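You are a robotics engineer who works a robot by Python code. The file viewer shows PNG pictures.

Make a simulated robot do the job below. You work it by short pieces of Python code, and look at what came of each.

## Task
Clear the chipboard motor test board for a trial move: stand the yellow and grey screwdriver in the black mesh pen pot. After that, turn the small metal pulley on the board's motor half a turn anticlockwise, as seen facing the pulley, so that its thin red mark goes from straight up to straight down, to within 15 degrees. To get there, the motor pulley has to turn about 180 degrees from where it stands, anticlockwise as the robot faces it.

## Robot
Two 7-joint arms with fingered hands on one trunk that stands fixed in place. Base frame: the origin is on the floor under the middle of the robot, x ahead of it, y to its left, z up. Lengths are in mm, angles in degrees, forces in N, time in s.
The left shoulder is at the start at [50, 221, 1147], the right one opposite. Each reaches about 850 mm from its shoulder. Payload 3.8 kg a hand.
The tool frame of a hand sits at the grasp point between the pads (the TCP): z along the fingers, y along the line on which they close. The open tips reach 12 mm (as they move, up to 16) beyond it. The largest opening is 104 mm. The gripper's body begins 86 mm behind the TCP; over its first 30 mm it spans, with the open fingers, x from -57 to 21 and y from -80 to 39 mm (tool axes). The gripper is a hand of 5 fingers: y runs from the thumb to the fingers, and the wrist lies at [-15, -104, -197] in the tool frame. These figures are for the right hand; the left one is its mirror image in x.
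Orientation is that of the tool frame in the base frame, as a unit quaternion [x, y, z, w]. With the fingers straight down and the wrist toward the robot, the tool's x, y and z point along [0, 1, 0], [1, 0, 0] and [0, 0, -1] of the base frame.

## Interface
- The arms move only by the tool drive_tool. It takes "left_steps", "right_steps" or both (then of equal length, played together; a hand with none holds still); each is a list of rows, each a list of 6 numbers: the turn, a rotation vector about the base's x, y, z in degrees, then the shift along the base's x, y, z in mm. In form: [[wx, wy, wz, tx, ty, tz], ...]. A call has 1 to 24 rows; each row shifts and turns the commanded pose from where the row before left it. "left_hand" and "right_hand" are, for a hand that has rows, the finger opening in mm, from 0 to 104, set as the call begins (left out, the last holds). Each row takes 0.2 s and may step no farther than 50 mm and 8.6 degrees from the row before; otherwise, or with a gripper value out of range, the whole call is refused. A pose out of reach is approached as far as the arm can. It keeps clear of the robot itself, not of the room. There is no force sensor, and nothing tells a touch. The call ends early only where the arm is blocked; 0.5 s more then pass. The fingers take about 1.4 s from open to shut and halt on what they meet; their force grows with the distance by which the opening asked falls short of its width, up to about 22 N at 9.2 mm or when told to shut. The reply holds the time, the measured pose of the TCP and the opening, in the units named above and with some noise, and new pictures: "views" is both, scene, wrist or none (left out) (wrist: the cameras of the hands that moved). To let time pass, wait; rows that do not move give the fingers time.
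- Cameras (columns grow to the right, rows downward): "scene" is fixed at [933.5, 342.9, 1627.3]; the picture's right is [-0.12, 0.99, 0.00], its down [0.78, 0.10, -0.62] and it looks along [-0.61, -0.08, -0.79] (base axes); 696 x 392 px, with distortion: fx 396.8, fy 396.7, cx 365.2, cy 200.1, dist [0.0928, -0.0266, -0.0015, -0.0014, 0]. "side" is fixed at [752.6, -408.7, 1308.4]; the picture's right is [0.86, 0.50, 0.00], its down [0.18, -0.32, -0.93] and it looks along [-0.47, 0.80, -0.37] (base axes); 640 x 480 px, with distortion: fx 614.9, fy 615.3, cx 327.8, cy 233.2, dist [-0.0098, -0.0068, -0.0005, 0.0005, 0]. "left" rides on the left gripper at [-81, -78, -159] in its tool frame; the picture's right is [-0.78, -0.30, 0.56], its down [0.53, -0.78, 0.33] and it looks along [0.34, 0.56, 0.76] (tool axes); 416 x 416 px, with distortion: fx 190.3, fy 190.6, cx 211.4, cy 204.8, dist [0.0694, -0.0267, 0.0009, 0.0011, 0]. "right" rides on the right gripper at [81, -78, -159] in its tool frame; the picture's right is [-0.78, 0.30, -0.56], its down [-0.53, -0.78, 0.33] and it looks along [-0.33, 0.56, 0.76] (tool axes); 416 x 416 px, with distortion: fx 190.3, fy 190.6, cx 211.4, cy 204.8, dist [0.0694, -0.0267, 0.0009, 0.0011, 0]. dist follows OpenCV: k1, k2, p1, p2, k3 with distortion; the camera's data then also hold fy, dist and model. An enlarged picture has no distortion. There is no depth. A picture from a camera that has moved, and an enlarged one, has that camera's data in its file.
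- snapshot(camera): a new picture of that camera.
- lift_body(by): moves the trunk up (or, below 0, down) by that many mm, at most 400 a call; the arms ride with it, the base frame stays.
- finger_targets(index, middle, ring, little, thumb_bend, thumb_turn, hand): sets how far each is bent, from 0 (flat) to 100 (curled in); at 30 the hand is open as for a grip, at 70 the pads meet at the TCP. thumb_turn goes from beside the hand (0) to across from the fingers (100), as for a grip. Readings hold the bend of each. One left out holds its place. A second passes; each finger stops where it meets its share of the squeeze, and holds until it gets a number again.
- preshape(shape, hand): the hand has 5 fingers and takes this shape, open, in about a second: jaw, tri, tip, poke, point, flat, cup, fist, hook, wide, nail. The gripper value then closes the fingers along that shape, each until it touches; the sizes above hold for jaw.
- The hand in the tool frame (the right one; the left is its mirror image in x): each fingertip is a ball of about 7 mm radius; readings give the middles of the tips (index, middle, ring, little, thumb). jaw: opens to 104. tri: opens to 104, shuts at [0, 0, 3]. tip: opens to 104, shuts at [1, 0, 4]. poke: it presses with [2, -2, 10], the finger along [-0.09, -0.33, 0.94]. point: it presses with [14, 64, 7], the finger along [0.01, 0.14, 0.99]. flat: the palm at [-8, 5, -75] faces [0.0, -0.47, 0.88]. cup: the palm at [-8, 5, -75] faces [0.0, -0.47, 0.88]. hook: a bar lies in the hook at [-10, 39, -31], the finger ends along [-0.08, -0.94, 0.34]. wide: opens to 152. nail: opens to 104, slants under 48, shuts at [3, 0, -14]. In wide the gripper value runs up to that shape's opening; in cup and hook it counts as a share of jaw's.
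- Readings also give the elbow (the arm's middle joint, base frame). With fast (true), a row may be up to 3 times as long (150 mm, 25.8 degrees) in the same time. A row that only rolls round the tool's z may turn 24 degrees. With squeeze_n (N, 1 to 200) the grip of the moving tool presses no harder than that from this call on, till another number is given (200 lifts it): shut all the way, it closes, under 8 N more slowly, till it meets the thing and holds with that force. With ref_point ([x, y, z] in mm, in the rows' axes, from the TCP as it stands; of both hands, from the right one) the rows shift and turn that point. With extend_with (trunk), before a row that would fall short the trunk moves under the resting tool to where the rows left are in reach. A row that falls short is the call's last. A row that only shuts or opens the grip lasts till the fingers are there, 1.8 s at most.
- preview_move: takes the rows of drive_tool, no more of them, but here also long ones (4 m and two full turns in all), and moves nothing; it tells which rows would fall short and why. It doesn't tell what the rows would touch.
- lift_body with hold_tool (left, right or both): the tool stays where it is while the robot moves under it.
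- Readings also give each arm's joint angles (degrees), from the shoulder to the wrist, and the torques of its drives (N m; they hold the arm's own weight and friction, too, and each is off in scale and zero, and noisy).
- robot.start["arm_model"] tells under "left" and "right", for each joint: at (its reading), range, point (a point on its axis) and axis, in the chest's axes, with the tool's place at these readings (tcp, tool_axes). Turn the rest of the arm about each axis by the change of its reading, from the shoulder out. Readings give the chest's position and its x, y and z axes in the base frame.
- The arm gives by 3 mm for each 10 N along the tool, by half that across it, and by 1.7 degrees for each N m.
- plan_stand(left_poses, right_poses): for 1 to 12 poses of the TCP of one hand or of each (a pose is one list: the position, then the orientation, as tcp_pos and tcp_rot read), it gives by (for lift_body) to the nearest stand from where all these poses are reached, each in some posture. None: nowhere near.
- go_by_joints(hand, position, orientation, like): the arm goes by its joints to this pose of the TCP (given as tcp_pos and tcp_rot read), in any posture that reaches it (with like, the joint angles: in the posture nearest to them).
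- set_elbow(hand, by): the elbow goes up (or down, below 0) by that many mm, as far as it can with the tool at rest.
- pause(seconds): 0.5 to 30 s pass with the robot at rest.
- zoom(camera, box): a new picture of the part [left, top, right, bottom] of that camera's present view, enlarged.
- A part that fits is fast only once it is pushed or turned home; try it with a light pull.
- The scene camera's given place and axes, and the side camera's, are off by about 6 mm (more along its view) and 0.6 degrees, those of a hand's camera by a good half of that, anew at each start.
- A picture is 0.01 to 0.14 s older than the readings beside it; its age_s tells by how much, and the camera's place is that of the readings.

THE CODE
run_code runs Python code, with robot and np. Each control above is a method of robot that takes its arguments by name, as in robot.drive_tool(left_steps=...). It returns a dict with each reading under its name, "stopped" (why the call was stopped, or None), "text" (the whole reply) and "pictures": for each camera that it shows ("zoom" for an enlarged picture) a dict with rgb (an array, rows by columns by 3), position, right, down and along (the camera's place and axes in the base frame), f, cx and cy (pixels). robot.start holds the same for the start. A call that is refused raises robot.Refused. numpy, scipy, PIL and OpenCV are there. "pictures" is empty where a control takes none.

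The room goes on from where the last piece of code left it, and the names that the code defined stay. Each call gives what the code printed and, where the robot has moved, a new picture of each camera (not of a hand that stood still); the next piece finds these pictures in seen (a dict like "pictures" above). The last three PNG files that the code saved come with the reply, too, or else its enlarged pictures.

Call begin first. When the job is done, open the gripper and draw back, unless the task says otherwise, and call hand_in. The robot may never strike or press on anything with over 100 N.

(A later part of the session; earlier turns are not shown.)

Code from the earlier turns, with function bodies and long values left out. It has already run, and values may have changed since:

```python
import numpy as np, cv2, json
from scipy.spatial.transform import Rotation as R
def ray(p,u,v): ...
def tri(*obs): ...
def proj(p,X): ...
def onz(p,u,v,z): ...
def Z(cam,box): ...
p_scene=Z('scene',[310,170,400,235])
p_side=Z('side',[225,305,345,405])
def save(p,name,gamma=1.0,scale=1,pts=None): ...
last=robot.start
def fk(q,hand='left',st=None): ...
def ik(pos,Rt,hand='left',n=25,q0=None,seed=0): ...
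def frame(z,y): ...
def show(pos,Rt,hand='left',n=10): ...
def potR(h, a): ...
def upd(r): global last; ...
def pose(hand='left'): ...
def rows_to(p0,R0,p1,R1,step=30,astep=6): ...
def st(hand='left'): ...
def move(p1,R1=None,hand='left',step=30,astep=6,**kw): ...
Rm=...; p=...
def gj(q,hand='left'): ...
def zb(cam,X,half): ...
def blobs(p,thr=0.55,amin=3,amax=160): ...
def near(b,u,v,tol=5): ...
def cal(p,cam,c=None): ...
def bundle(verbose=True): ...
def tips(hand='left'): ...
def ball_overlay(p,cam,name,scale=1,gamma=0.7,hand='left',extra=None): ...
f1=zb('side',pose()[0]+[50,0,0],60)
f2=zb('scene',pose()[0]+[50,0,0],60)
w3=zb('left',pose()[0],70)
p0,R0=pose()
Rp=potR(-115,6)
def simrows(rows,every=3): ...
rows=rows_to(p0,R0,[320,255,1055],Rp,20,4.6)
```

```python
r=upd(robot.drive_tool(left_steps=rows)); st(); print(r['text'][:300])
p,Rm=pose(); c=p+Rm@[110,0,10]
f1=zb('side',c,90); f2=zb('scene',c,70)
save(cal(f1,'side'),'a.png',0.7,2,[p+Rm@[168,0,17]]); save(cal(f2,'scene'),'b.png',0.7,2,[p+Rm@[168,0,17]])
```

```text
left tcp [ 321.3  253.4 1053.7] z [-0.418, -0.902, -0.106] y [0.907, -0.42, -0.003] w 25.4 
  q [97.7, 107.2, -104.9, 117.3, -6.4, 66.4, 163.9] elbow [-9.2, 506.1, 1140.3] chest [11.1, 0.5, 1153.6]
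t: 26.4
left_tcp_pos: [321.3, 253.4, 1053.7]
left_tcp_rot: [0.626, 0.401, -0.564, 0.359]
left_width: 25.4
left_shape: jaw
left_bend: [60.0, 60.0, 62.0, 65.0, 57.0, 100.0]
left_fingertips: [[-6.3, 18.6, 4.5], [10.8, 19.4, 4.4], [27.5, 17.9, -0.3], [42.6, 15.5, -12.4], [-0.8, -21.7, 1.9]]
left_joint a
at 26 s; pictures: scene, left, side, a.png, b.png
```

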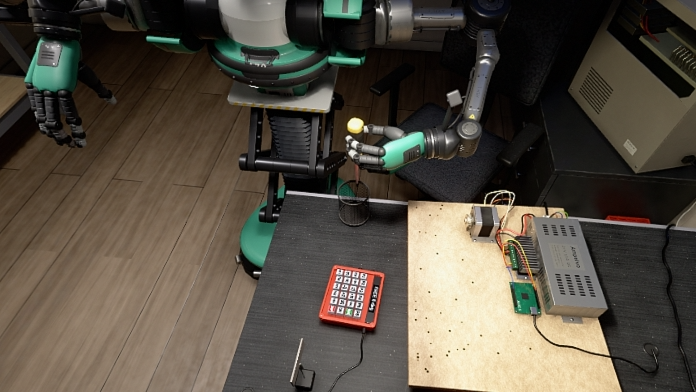

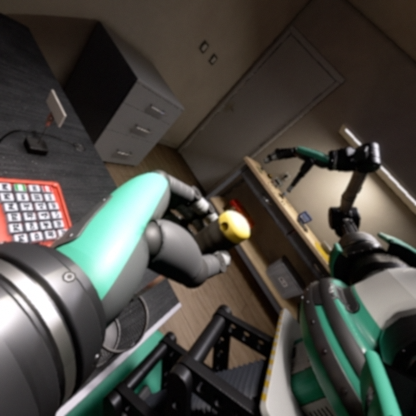

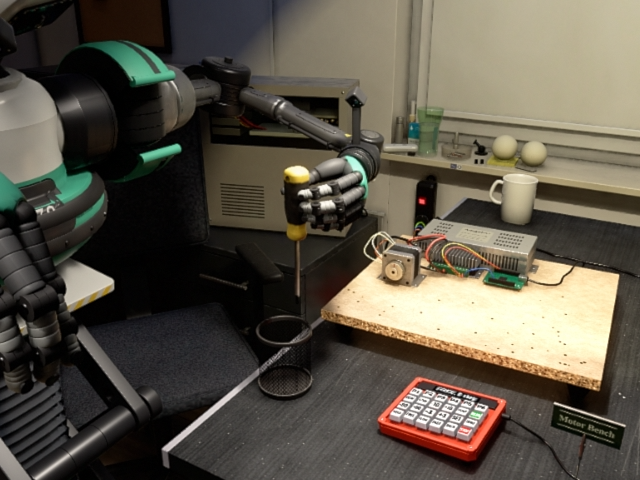

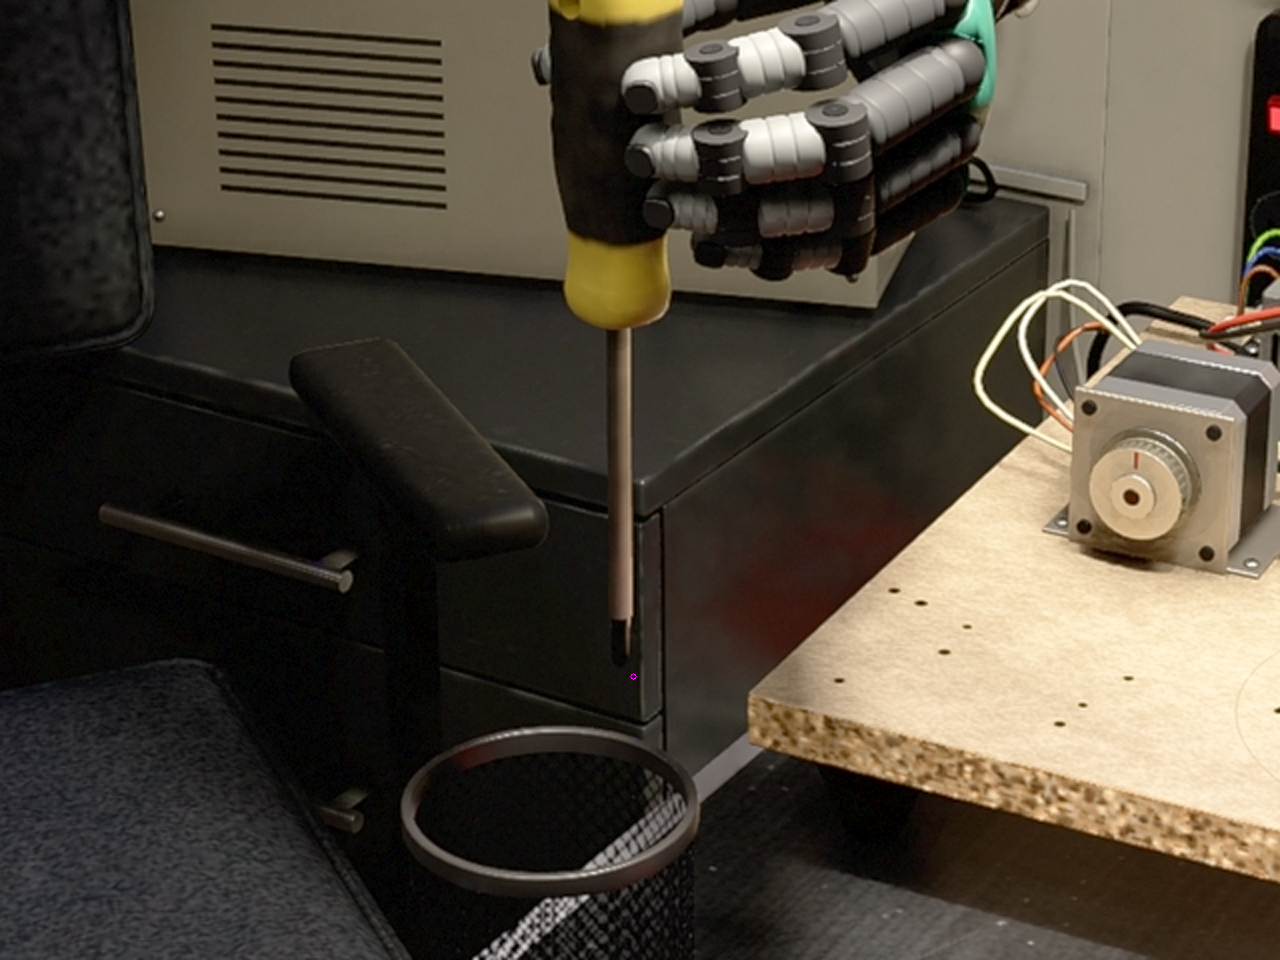

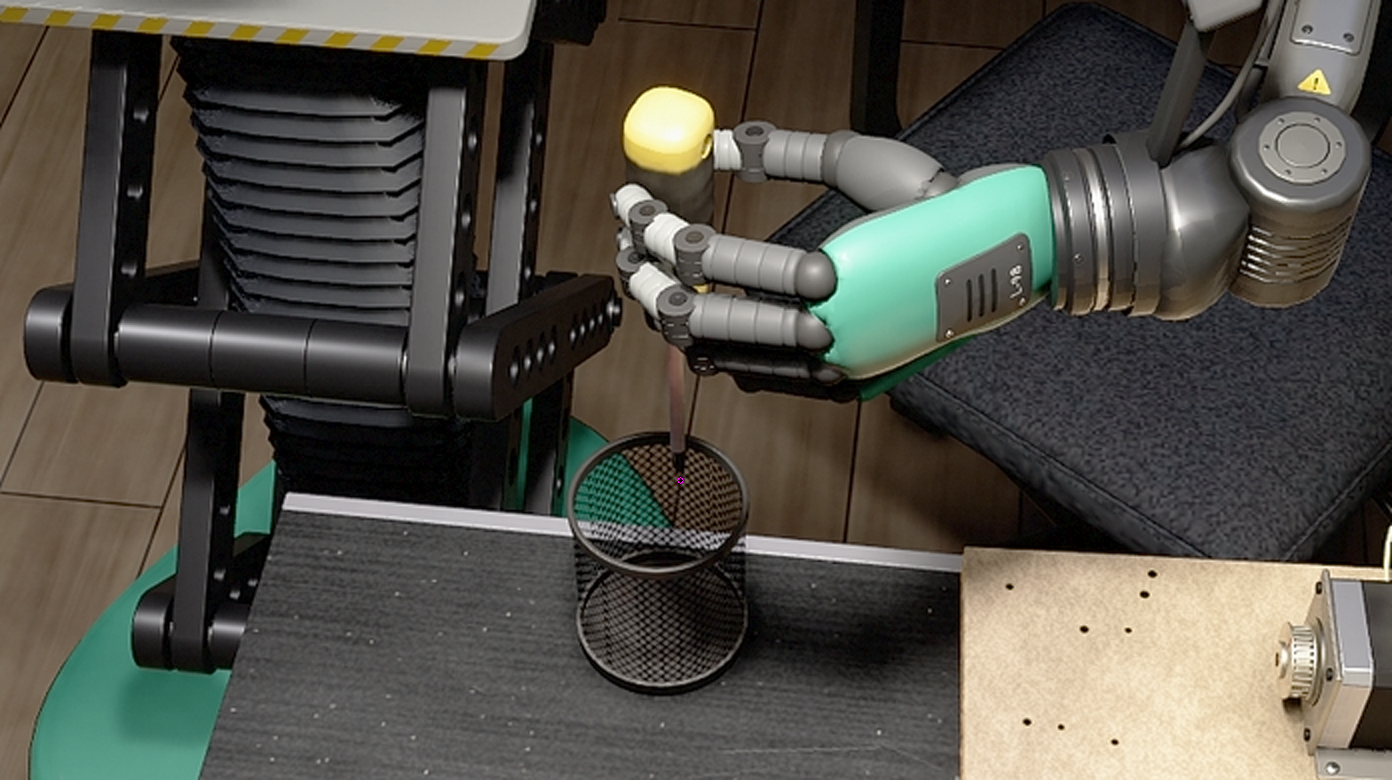

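```python
tip,e=tri((cal(f1,'side'),620/2,667/2),(cal(f2,'scene'),679/2,474/2)); print(tip,e)
p,Rm=pose(); tipT=Rm.T@(tip-p); print('tip in tool',tipT)
ps=cal(p_side,'side'); pc=cal(p_scene,'scene')
for nm,pp,pts in (('side outer',ps,[(182,122),(449,122)]),('side inner',ps,[(195,125),(437,122),(315,180)]),('scene outer',pc,[(242,136),(437,136),(339,59)]),('scene inner',pc,[(250,136),(429,136),(339,207)])):
    print(nm,[ (onz(pp,u,v,845)-[302,242,0])[:2] for u,v in pts])
print('base',[(onz(ps,u,v,748)-[301,241.5,0])[:2] for u,v in [(186,392),(450,392),(319,460)]],[(onz(pc,u,v,748)-[301,241.5,0])[:2] for u,v in [(342,342)]])
print('table edge',onz(cal(f2,'scene'),640,540/2,748), onz(cal(f2,'scene'),400/2,502/2,748),onz(cal(f2,'scene'),800/2,542/2,748))
pw=robot.snapshot(camera='left')['pictures']['left']; save(cal(pw,'left'),'a.png',0.6,2,[[302,242,845],[301,241.5,751]])
```

```text
[318.1 254.  886.1] [0.8, 0.8]
tip in tool [166.6  -2.7  18.5]
side outer [array([-34.7, -22.2]), array([35.5, 19.9])]
side inner [array([-30.3, -21.6]), array([32.3, 18. ]), array([ 19. , -28.9])]
scene outer [array([  6.3, -40.3]), array([-3.9, 40.7]), array([-41.,  -6.])]
scene inner [array([  5.8, -37. ]), array([-3.5, 37.3]), array([38.3,  5.2])]
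base [array([-34.3, -24.9]), array([37.8, 18.1]), array([ 21.5, -32.1])] [array([40. ,  5.2])]
table edge [210.  540.2 748. ] [240.7  99.6 748. ] [241.1 302.6 748. ]
at 26 s; pictures: a.png
```

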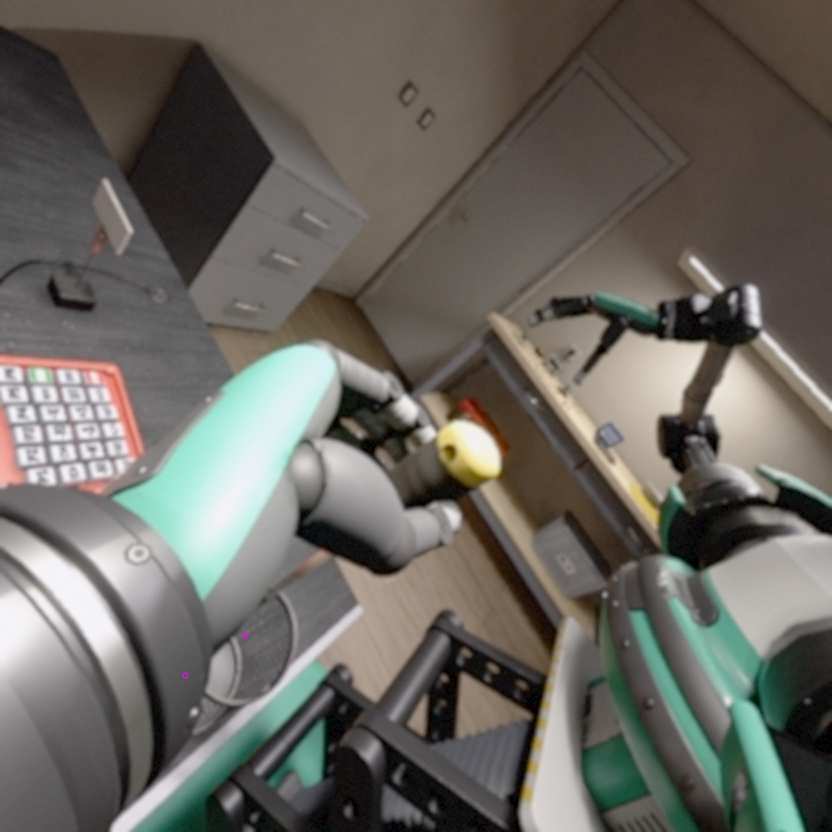

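```python
Rv=potR(-112,6)
move(np.array([302,243,880])-Rv@tipT,Rv,step=10,astep=3)
move(np.array([302,243,800])-Rv@tipT,Rv,step=12,astep=3)
Rl=R.from_rotvec([16,0,0],degrees=True).as_matrix()@Rv
move(np.array([301.5,243,765])-Rl@tipT,Rl,step=8,astep=2)
p,Rm=pose(); print('tip',p+Rm@tipT)
f1=zb('side',[302,235,825],75); f2=zb('scene',[302,235,825],45)
save(cal(f1,'side'),'a.png',0.6,2,[p+Rm@tipT,[301,243,750]]); save(cal(f2,'scene'),'b.png',0.6,2,[p+Rm@tipT,[301,243,750]])
```

```text
left tcp [ 303.6  242.4 1046.4] z [-0.373, -0.922, -0.105] y [0.927, -0.376, 0.004] w 24.2 
  q [96.2, 112.1, -105.9, 123.0, -6.8, 62.6, 161.6] elbow [-32.7, 503.2, 1143.5] chest [11.3, 0.5, 1153.6]
left tcp [303.8 242.7 968.6] z [-0.376, -0.921, -0.103] y [0.926, -0.377, -0.006] w 24.2 
  q [91.2, 105.4, -114.1, 117.0, -3.2, 61.8, 147.0] elbow [-0.3, 510.8, 1135.8] chest [11.5, 0.5, 1148.3]
left tcp [306.7 199.  925.4] z [-0.375, -0.856, -0.354] y [0.926, -0.366, -0.096] w 24.2 
  q [86.1, 103.7, -108.4, 126.0, -19.3, 44.8, 154.4] elbow [9.0, 510.7, 1140.7] chest [11.7, 0.3, 1148.3]
tip [305.2 244.7 764.2]
at 31 s; pictures: scene, left, side, a.png, b.png
```

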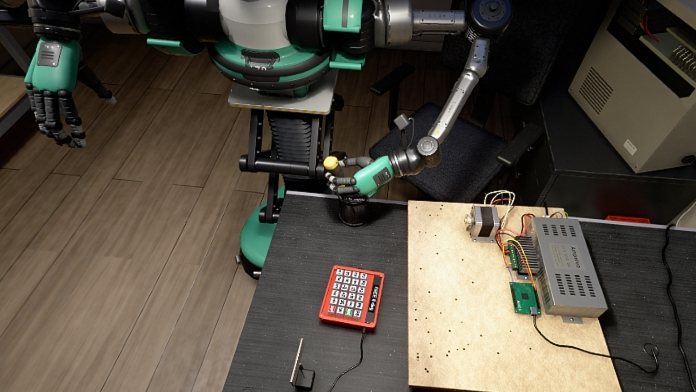

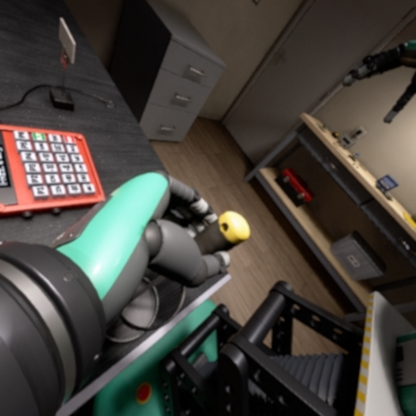

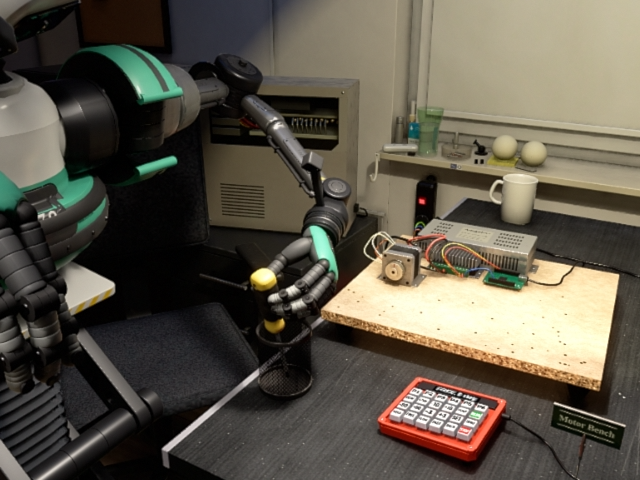

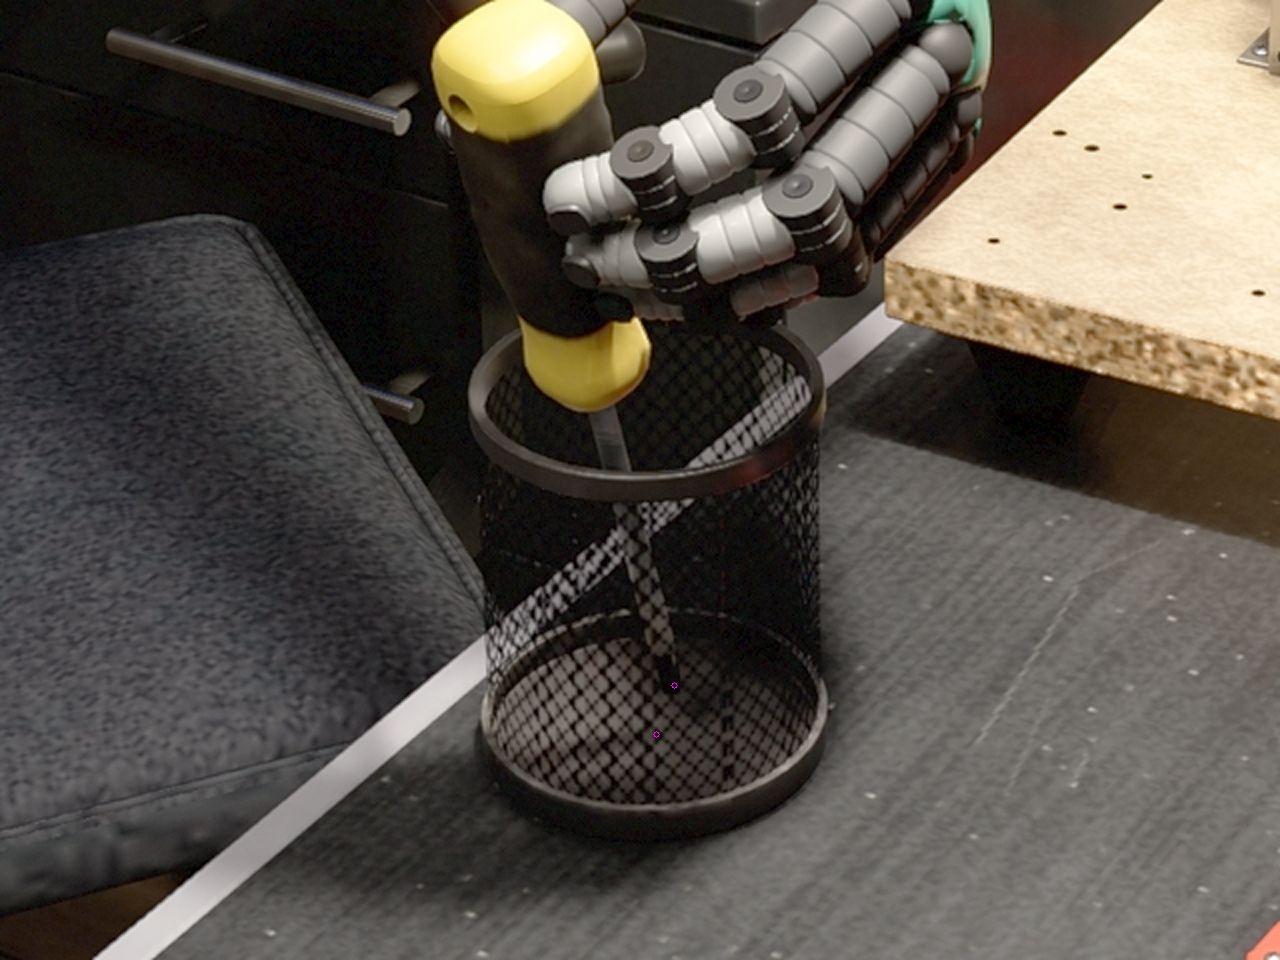

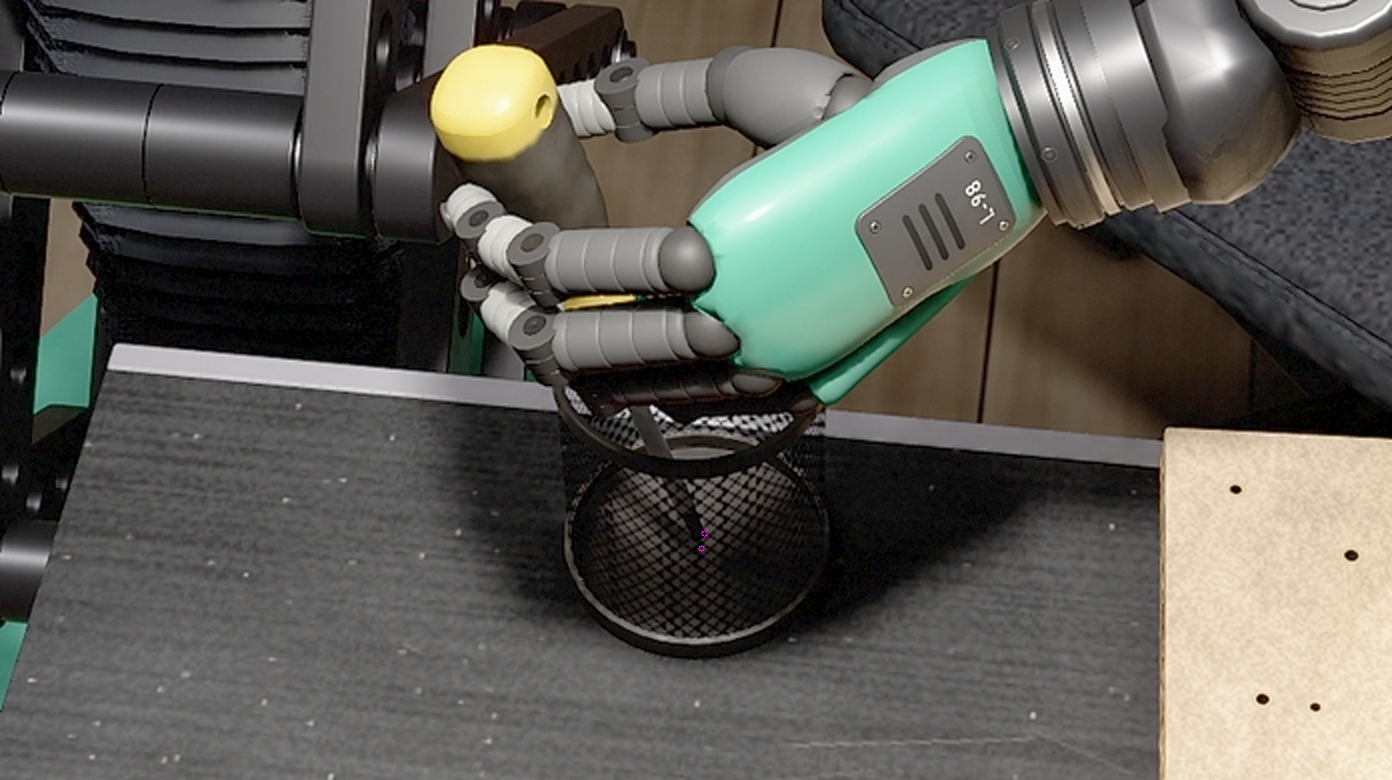

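```python
r=upd(robot.drive_tool(left_steps=[[0,0,0,-1,-1.5,-3]]*4)); st()
p,Rm=pose(); print('tip',p+Rm@tipT)
f1=zb('side',[302,235,825],75); f2=zb('scene',[302,235,825],45)
save(cal(f1,'side'),'a.png',0.6,2,[p+Rm@tipT,[301,243,750]]); save(cal(f2,'scene'),'b.png',0.6,2,[p+Rm@tipT,[301,243,750]])
```

```text
left tcp [302.6 189.9 913.2] z [-0.373, -0.857, -0.355] y [0.926, -0.365, -0.094] w 23.8 
  q [85.3, 102.6, -110.1, 126.2, -18.3, 42.8, 151.7] elbow [14.5, 512.8, 1142.5] chest [11.4, -0.7, 1148.2]
tip [301.4 235.6 751.9]
at 32 s; pictures: scene, left, side, a.png, b.png
```

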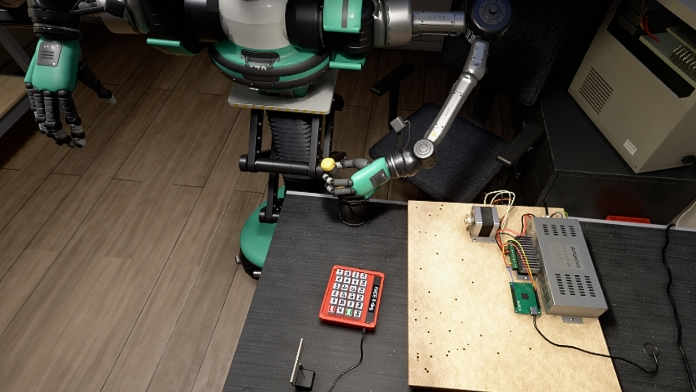

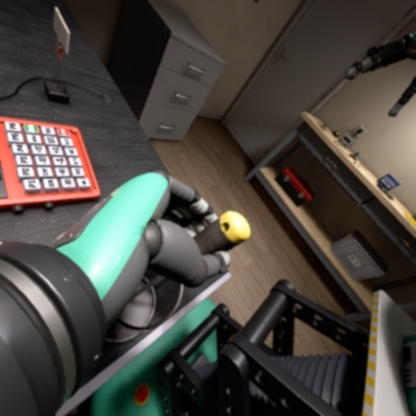

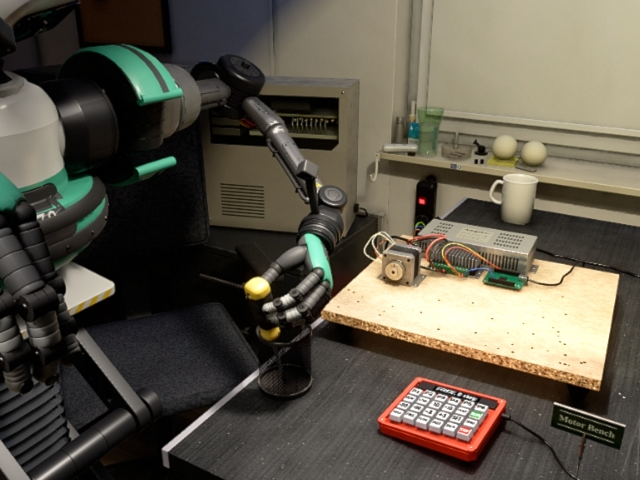

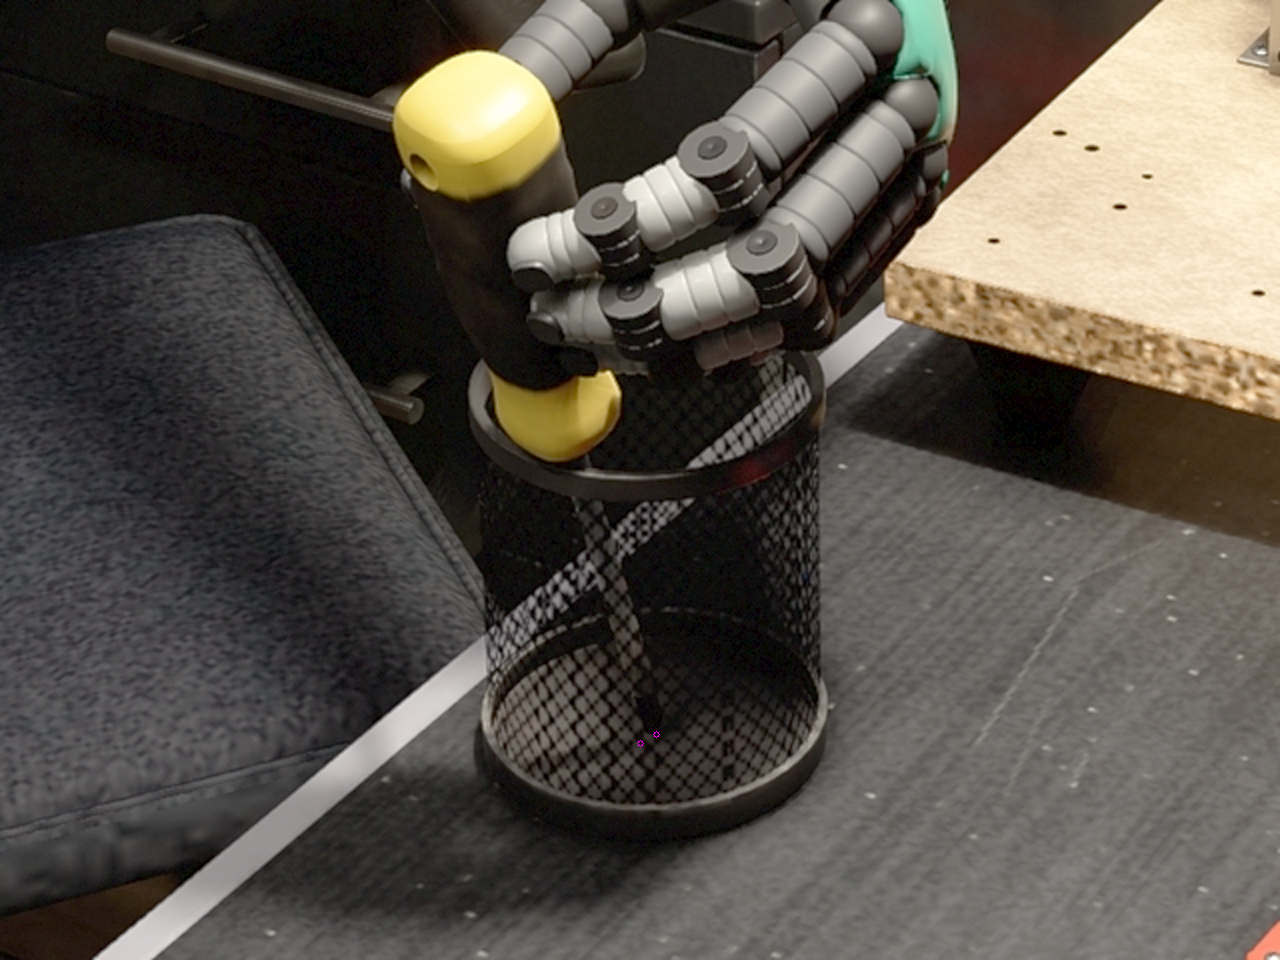

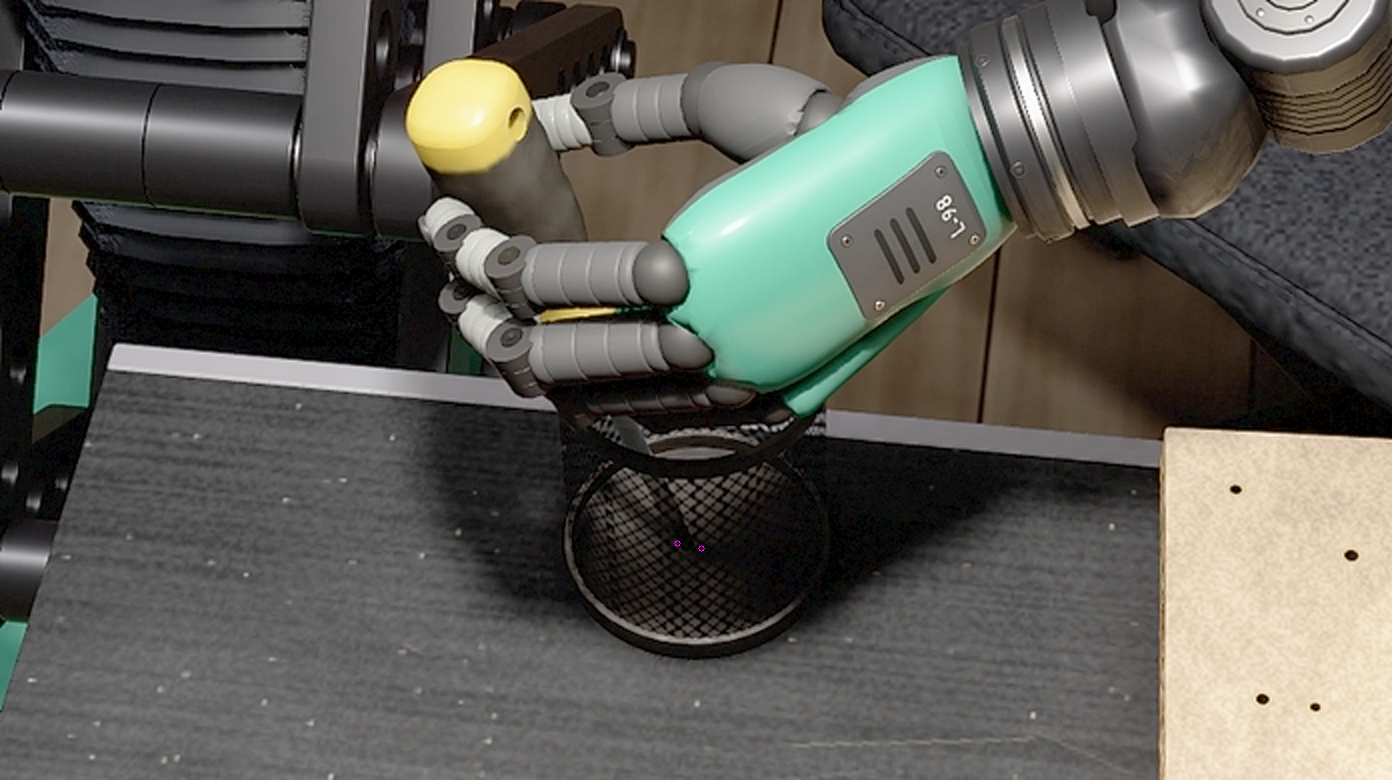

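```python
for w in (22,28,34,44):
    r=upd(robot.drive_tool(left_steps=[[0]*6]*3,left_hand=w)); print(last['left_width'])
r=upd(robot.drive_tool(left_steps=[[0]*6]*4,left_hand=75)); st()
r=upd(robot.pause(seconds=1))
f1=zb('side',[302,235,835],85); f2=zb('scene',[302,235,825],45)
save(cal(f1,'side'),'a.png',0.6,2); save(cal(f2,'scene'),'b.png',0.6,2)
```

```text
26.9
29.2
33.5
42.1
left tcp [301.9 192.  912.1] z [-0.375, -0.856, -0.354] y [0.926, -0.366, -0.096] w 73.6 
  q [85.2, 102.5, -110.2, 126.2, -18.3, 42.7, 151.6] elbow [14.5, 512.8, 1142.5] chest [11.8, -0.3, 1148.1]
at 39 s; pictures: scene, left, side, a.png, b.png
```

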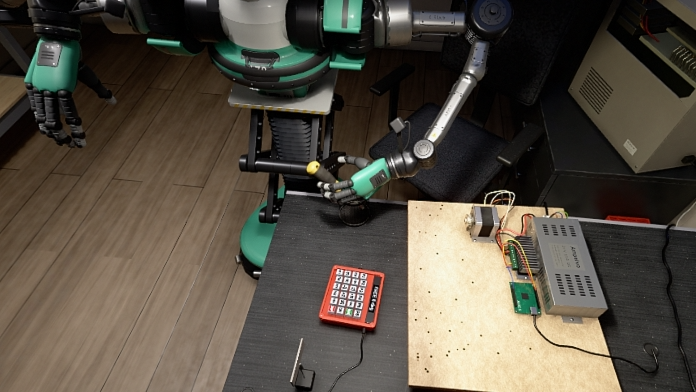

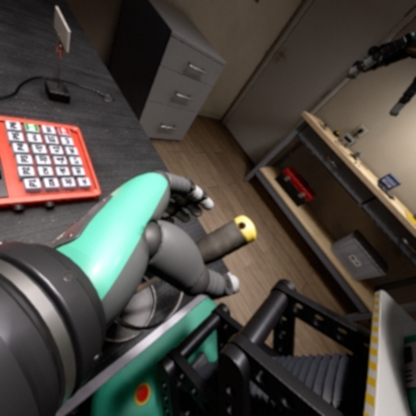

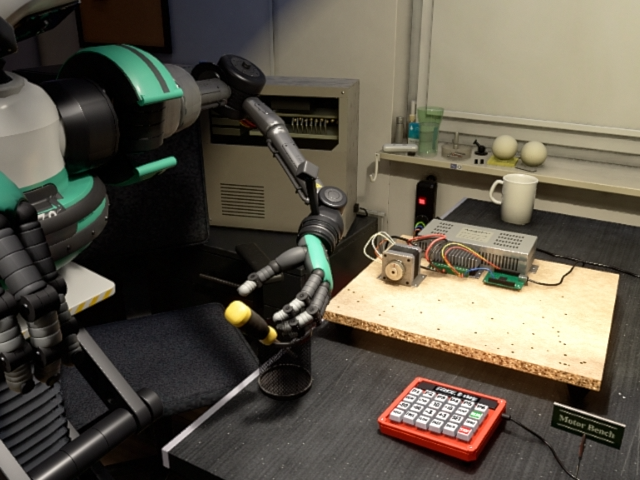

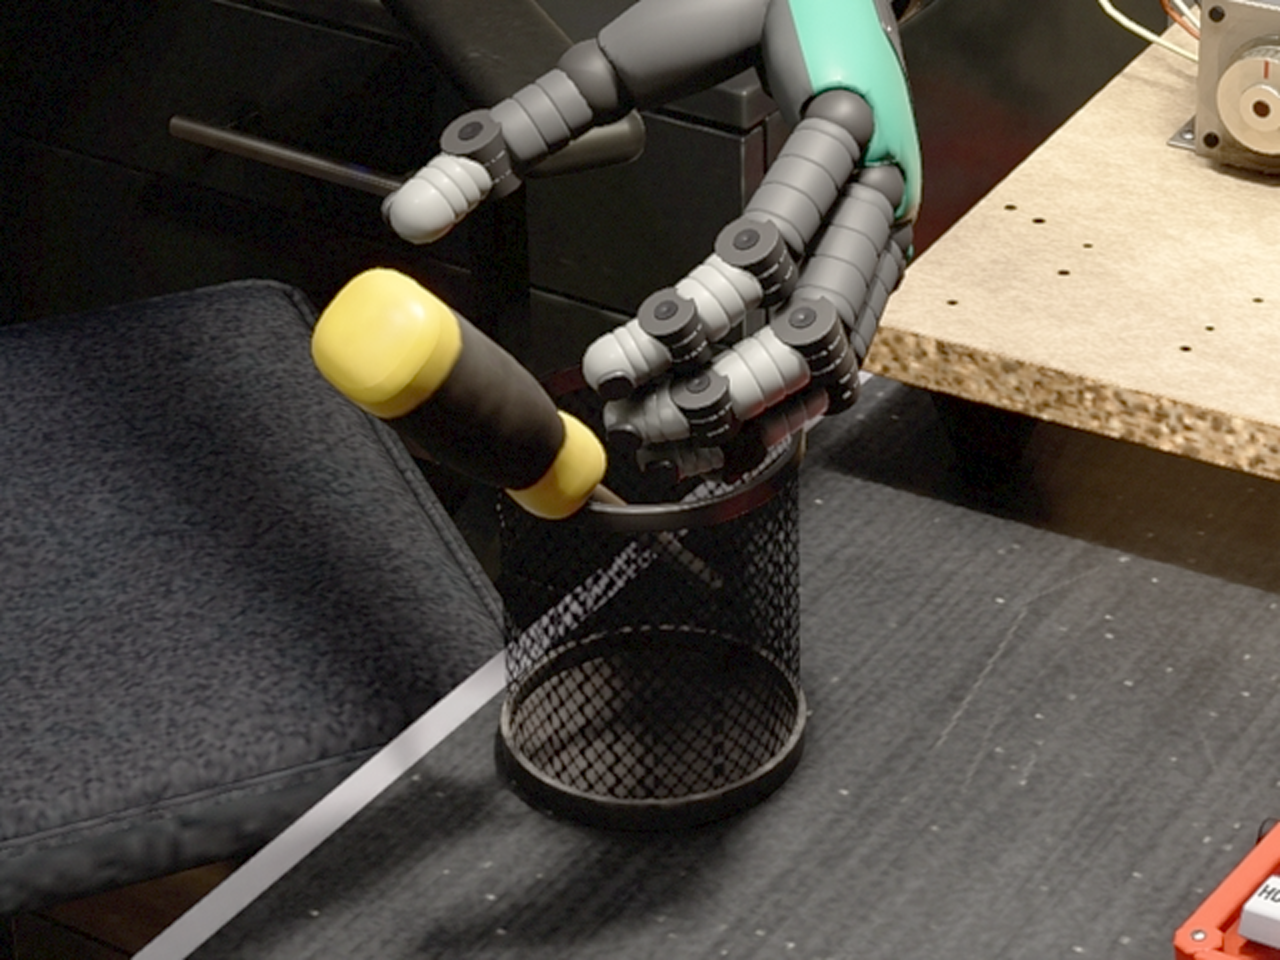

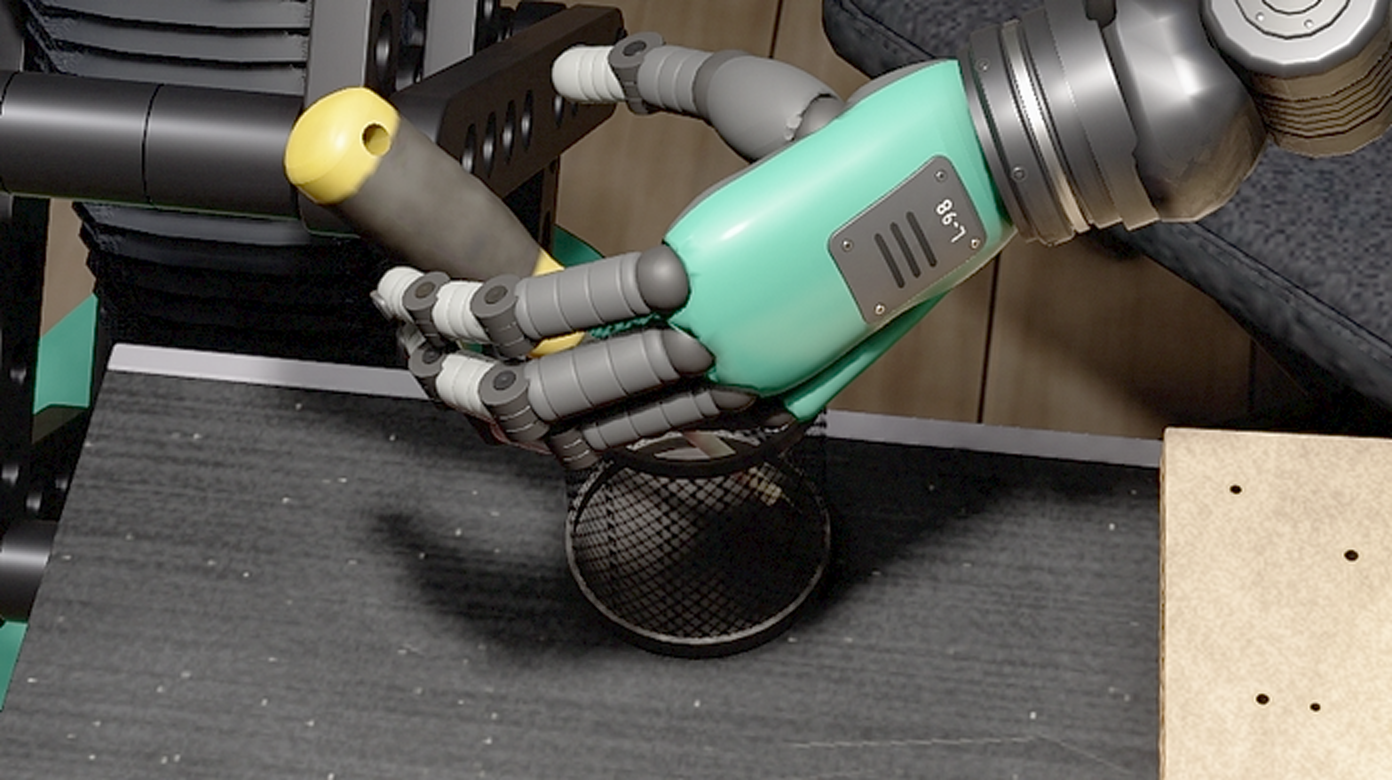

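```python
cs=cal(f1,'side'); cc=cal(f2,'scene')
wl=zb('left',pose()[0]+[0,-20,-10],60); cl=cal(wl,'left')
print('butt',tri((cs,358/2,328/2),(cc,318/2,132/2)))
print('grey end centre',tri((cs,402/2,358/2),(cc,358/2,158/2)))
print('collar',tri((cs,556/2,466/2),(cc,560/2,305/2)))
print('shaft near tip',tri((cs,718/2,583/2),(cc,762/2,485/2)))
save(cl,'a.png',0.6,2)
g1=zb('side',[302,215,835],60); save(cal(g1,'side'),'b.png',0.45,2)
```

```text
butt (array([295.1, 138.7, 921.6]), [1.7, 1.7])
grey end centre (array([296.9, 149.3, 911.1]), [0.6, 0.6])
collar (array([298.8, 203.6, 855.9]), [2.0, 2.0])
shaft near tip (array([307.6, 263.1, 791.3]), [1.9, 1.9])
at 39 s; pictures: a.png, b.png
```

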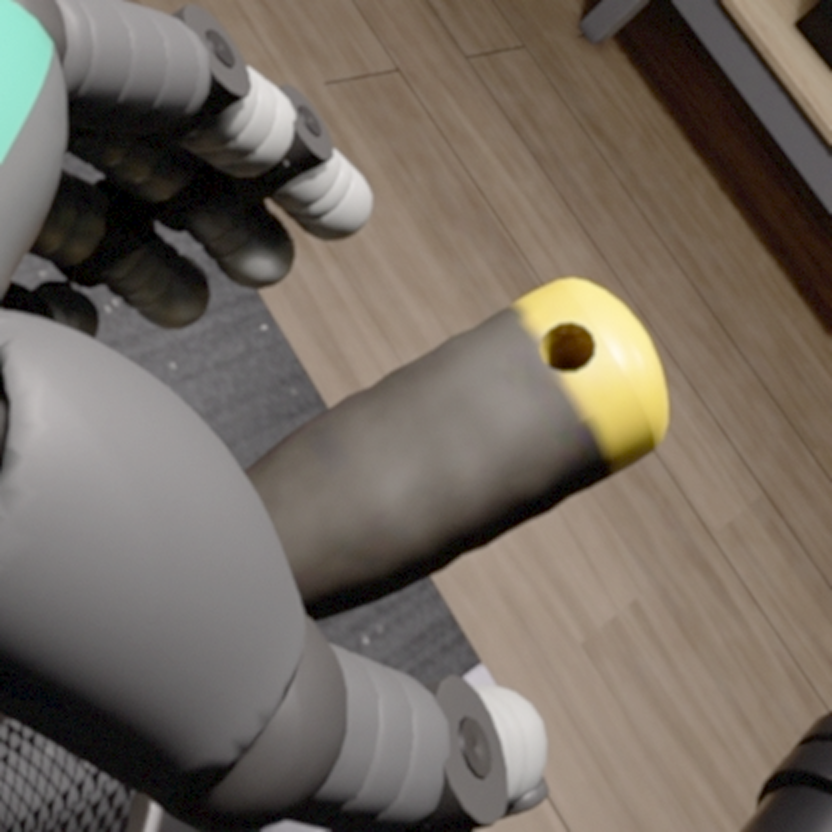

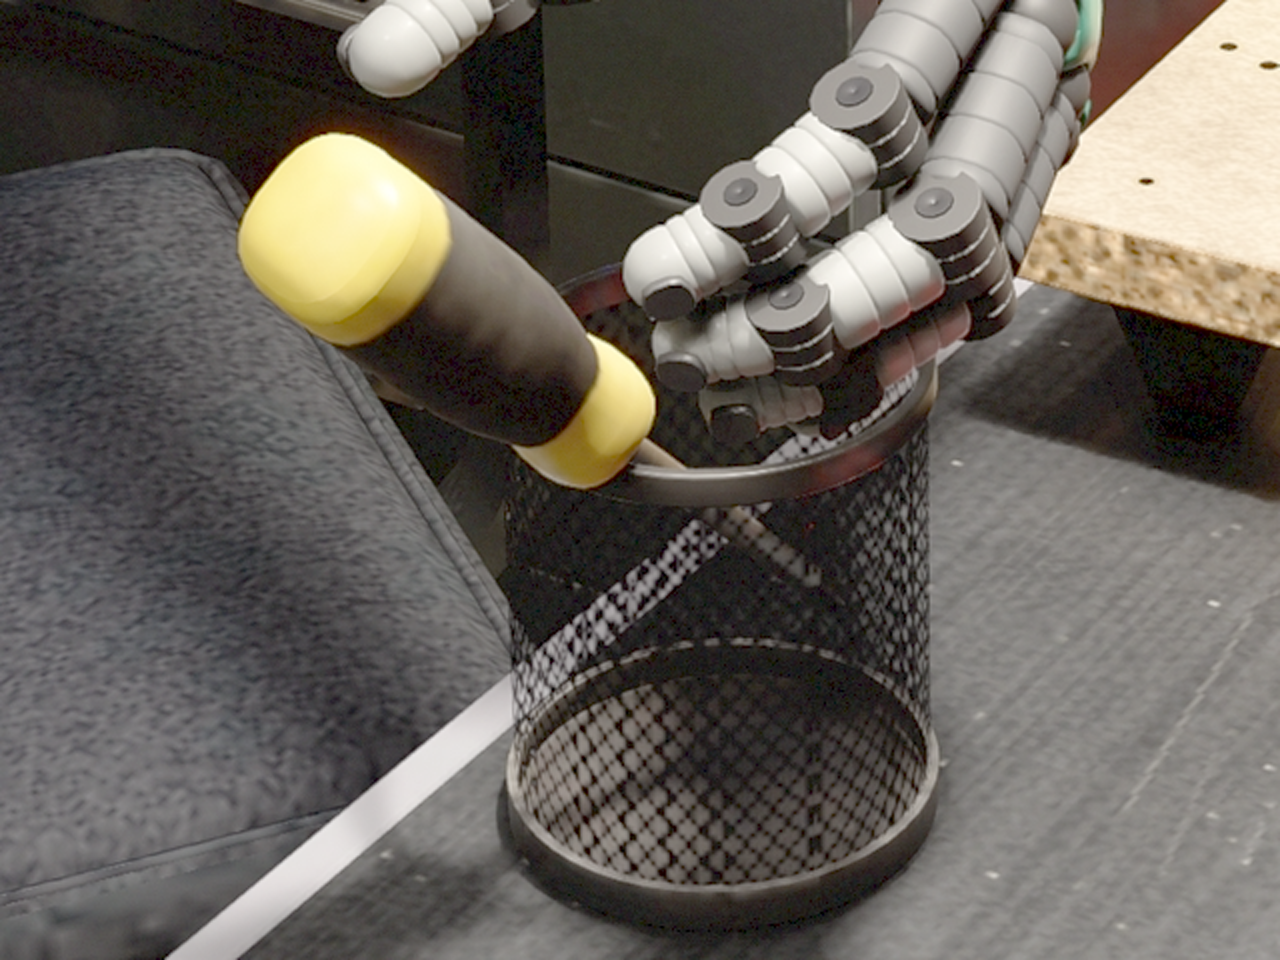

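```python
hole,e=tri((cc,375/2,138/2),(cl,568/2,346/2)); print('hole',hole,e)
print('grey end',tri((cs,402/2,358/2),(cc,358/2,158/2),(cl,563/2,385/2)))
butt=np.array([295.5,138.7,921.6]); d=np.array([0.069,0.689,-0.722]); d/=np.linalg.norm(d)
h=hole-butt; print('along',h@d); h-=d*(h@d); print(np.linalg.norm(h),np.round(h/np.linalg.norm(h),2).tolist())
p,Rm=pose(); zc=Rm[:,2]-d*(Rm[:,2]@d); zc/=np.linalg.norm(zc); print('cur -z',np.round(-zc,2).tolist())
def frame_xz(x,z):
    x=np.array(x,float);x/=np.linalg.norm(x);z=np.array(z,float);z=z-x*(z@x);z/=np.linalg.norm(z)
    return np.c_[x,np.cross(z,x),z]
zg=-h/np.linalg.norm(h)+zc
Rr=frame_xz(d,zg)@R.from_rotvec([0,4,0],degrees=True).as_matrix()
print(np.round(Rr,2).tolist(), 'd in tool',np.round(Rr.T@d,2).tolist())
G=butt+36*d
rows=rows_to(p,Rm,G-35*Rr[:,2],Rr,10,3)
print(robot.preview_move(left_steps=rows)['text']); simrows(rows)
# hand-over poses
def upR(h,a=0):
    z=np.array([np.cos(np.radians(h)),np.sin(np.radians(h)),0]); return frame_xz([0,0,1],z)
for hl in (-45,-60,-90):
    print('left',hl); show([420,130,950],upR(hl),n=5)
for hr in (100,120):
    print('right',hr); show([420,130,1085],upR(hr),'right',n=5); print(' pot'); show([302,242,920],upR(hr),'right',n=5)
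```

```text
hole [298.4 155.2 923.4] [0.7, 0.7]
grey end (array([295.8, 148.7, 911.6]), [1.9, 0.8, 2.7])
along 10.248615134415813
13.418741259918514 [0.17, 0.71, 0.69]
cur -z [0.38, 0.65, 0.66]
[[0.09, 0.96, -0.27], [0.73, -0.24, -0.63], [-0.67, -0.14, -0.73]] d in tool [1.0, 0.0, 0.07]
every row is in reach
left fingertips at the last pose, as now bent (base frame): [[348.0, 168.0, 917.0], [350.0, 180.0, 905.0], [352.0, 195.0, 897.0], [355.0, 215.0, 897.0], [262.0, 195.0, 926.0]]
[303.7 189.9 915.1] [  3.6 118.2 -37.5 131.7  21.3  35.1 118.1] el [  84.7  486.5 1262.3] wr [ 274.2  389.8 1011. ] cam [ 279.5  302.5 1072.1]
[305.5 187.8 918.1] [  8.  123.3 -37.3 137.4  19.9  26.2 120.2] el [  75.6  474.7 1287.6] wr [ 267.8  370.5 1041.5] cam [ 273.5  275.1 1089.2]
[307.3 185.7 921. ] [  9.7 129.  -34.  142.9  20.   17.5 122.3] el [  71.6  457.9 1314.3] wr [ 261.   347.1 1068.8] cam [ 267.8  245.8 1102. ]
left -45
    [ 40.1  81.9 -60.4 117.8  -0.1  48.1 -29.1] elbow [  98.7  506.1 1093.5] wrist [354.4 343.3 964.9]
    [-43.3 115.3  10.9 117.8  36.7  56.1 -59. ] elbow [ 171.   482.2 1200.5] wrist [354.3 343.3 965. ]
    [ -3.5  44.5   1.6 117.8 -50.1  64.1  10.3] elbow [ 37.3 425.9 933.2] wrist [354.4 343.3 965. ]
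left -60
    [ 51.1  73.6 -65.9 105.5 -10.3  66.3 -18.9] elbow [ 133.5  493.2 1071.3] wrist [411.8 353.  964.9]
    [-51.4 123.4  18.6 105.5  28.7  71.2 -50.8] elbow [ 210.9  459.3 1203.2] wrist [411.8 353.  965. ]
    [ 12.9  50.5 -12.2 105.5 -40.6  77.4   5.2] elbow [ 95.  442.1 955.1] wrist [411.9 353.  965. ]
left -90
    [ 73.7  53.8 -83.9  79.  -14.9 100.4 -16.7] elbow [ 230.8  438.8 1063.5] wrist [524.4 327.2 965. ]
    [ 50.4  47.  -47.8  79.  -31.2 106.2  -3. ] elbow [209.9 419.5 996.4] wrist [524.4 327.3 964.9]
right 100
    [ 105.9   40.9 -110.7  125.3  139.6   26.2   38.9] elbow [ 289.2 -391.9 1163.3] wrist [ 351.4  -82.3 1070. ]
    [  31.9   20.2  -38.4  125.3 -131.8   36.7  -98.2] elbow [ 184.3 -305.3  894.7] wrist [ 351.4  -82.3 1070.1]
    [-58.3 145.9  53.9 125.3 132.2  35.3  57.1] elbow [ 292.4 -365.5 1227.4] wrist [ 351.4  -82.4 1070.1]
 pot
    [ 47.9  21.1 -91.8 113.5 130.2  29.8  -1.6] elbow [ 230.6 -299.1  923.6] wrist [233.4  29.7 905. ]
    [   0.3    4.6  -51.4  113.5 -142.7   19.2 -129.2] elbow [  28.5 -222.1  849.8] wrist [233.4  29.7 905.1]
right 120
    [ 109.9   36.8 -114.9  110.1   60.3   23.2  120.3] elbow [ 298.5 -374.9 1180.3] wrist [ 428.2  -93.  1070.1]
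    [-62.  147.   55.9 110.1  71.7  29.6 114. ] elbow [ 299.9 -360.  1213.9] wrist [ 428.2  -93.  1070.1]
    [  42.1   20.6  -38.3  110.1  -86.8   43.4 -132.4] elbow [ 226.  -307.2  922.8] wrist [ 428.1  -93.  1070.1]
 pot
    [ 59.   21.8 -93.1 104.9  78.    7.6  62.1] elbow [ 268.3 -302.5  962.4] wrist [310.2  19.  905.1]
at 39 s; pictures: scene, side
```

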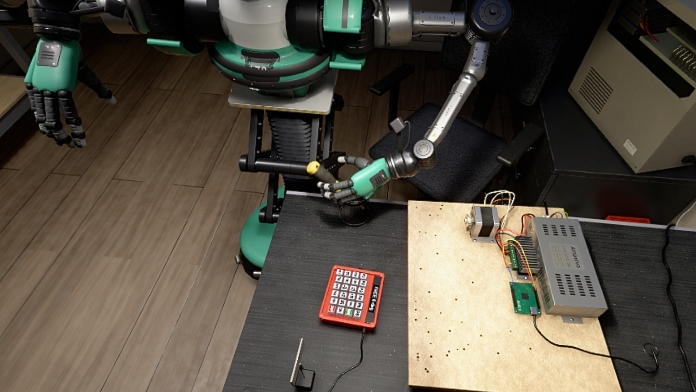

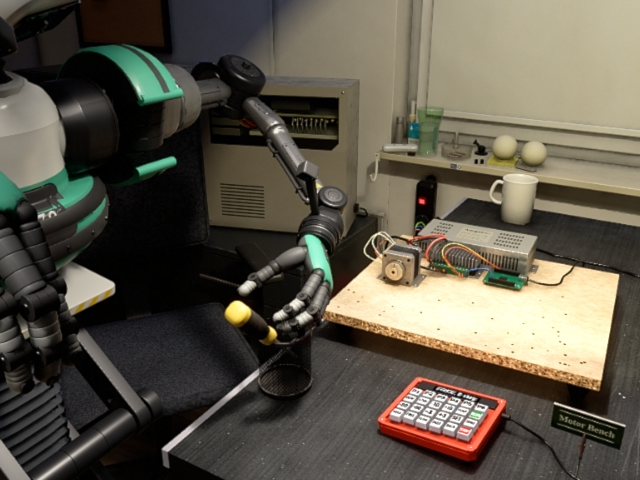

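```python
G=butt+33*d
move(G-30*Rr[:,2],Rr,step=10,astep=3)
move(G-0*Rr[:,2],Rr,step=8,astep=3)
print(G, tips())
f1=zb('side',[302,195,870],60); f2=zb('scene',[302,195,870],40); wl=zb('left',pose()[0],60)
ax=[butt+s*d for s in range(0,200,10)]
ball_overlay(f1,'side','a.png',2,extra=ax); ball_overlay(f2,'scene','b.png',2,extra=ax); ball_overlay(wl,'left','c.png',2,extra=ax)
```

```text
left tcp [304.1 181.1 921.1] z [-0.261, -0.633, -0.729] y [0.962, -0.238, -0.137] w 73.6 
  q [26.6, 115.0, -46.8, 143.1, -37.6, 17.0, 173.5] elbow [34.2, 496.3, 1255.9] chest [9.1, 1.7, 1157.4]
left tcp [298.9 160.1 896.5] z [-0.27, -0.634, -0.725] y [0.96, -0.239, -0.148] w 73.6 
  q [10.7, 114.0, -36.7, 143.8, -36.0, 9.1, 170.9] elbow [68.7, 495.4, 1254.2] chest [9.0, -0.8, 1157.7]
[297.8 161.4 897.8] [[339.3 142.9 890.4]
 [341.3 154.7 879.2]
 [344.6 169.4 872.3]
 [346.6 189.1 870.9]
 [253.8 168.8 901.1]]
at 43 s; pictures: scene, left, side, a.png, b.png, c.png
```

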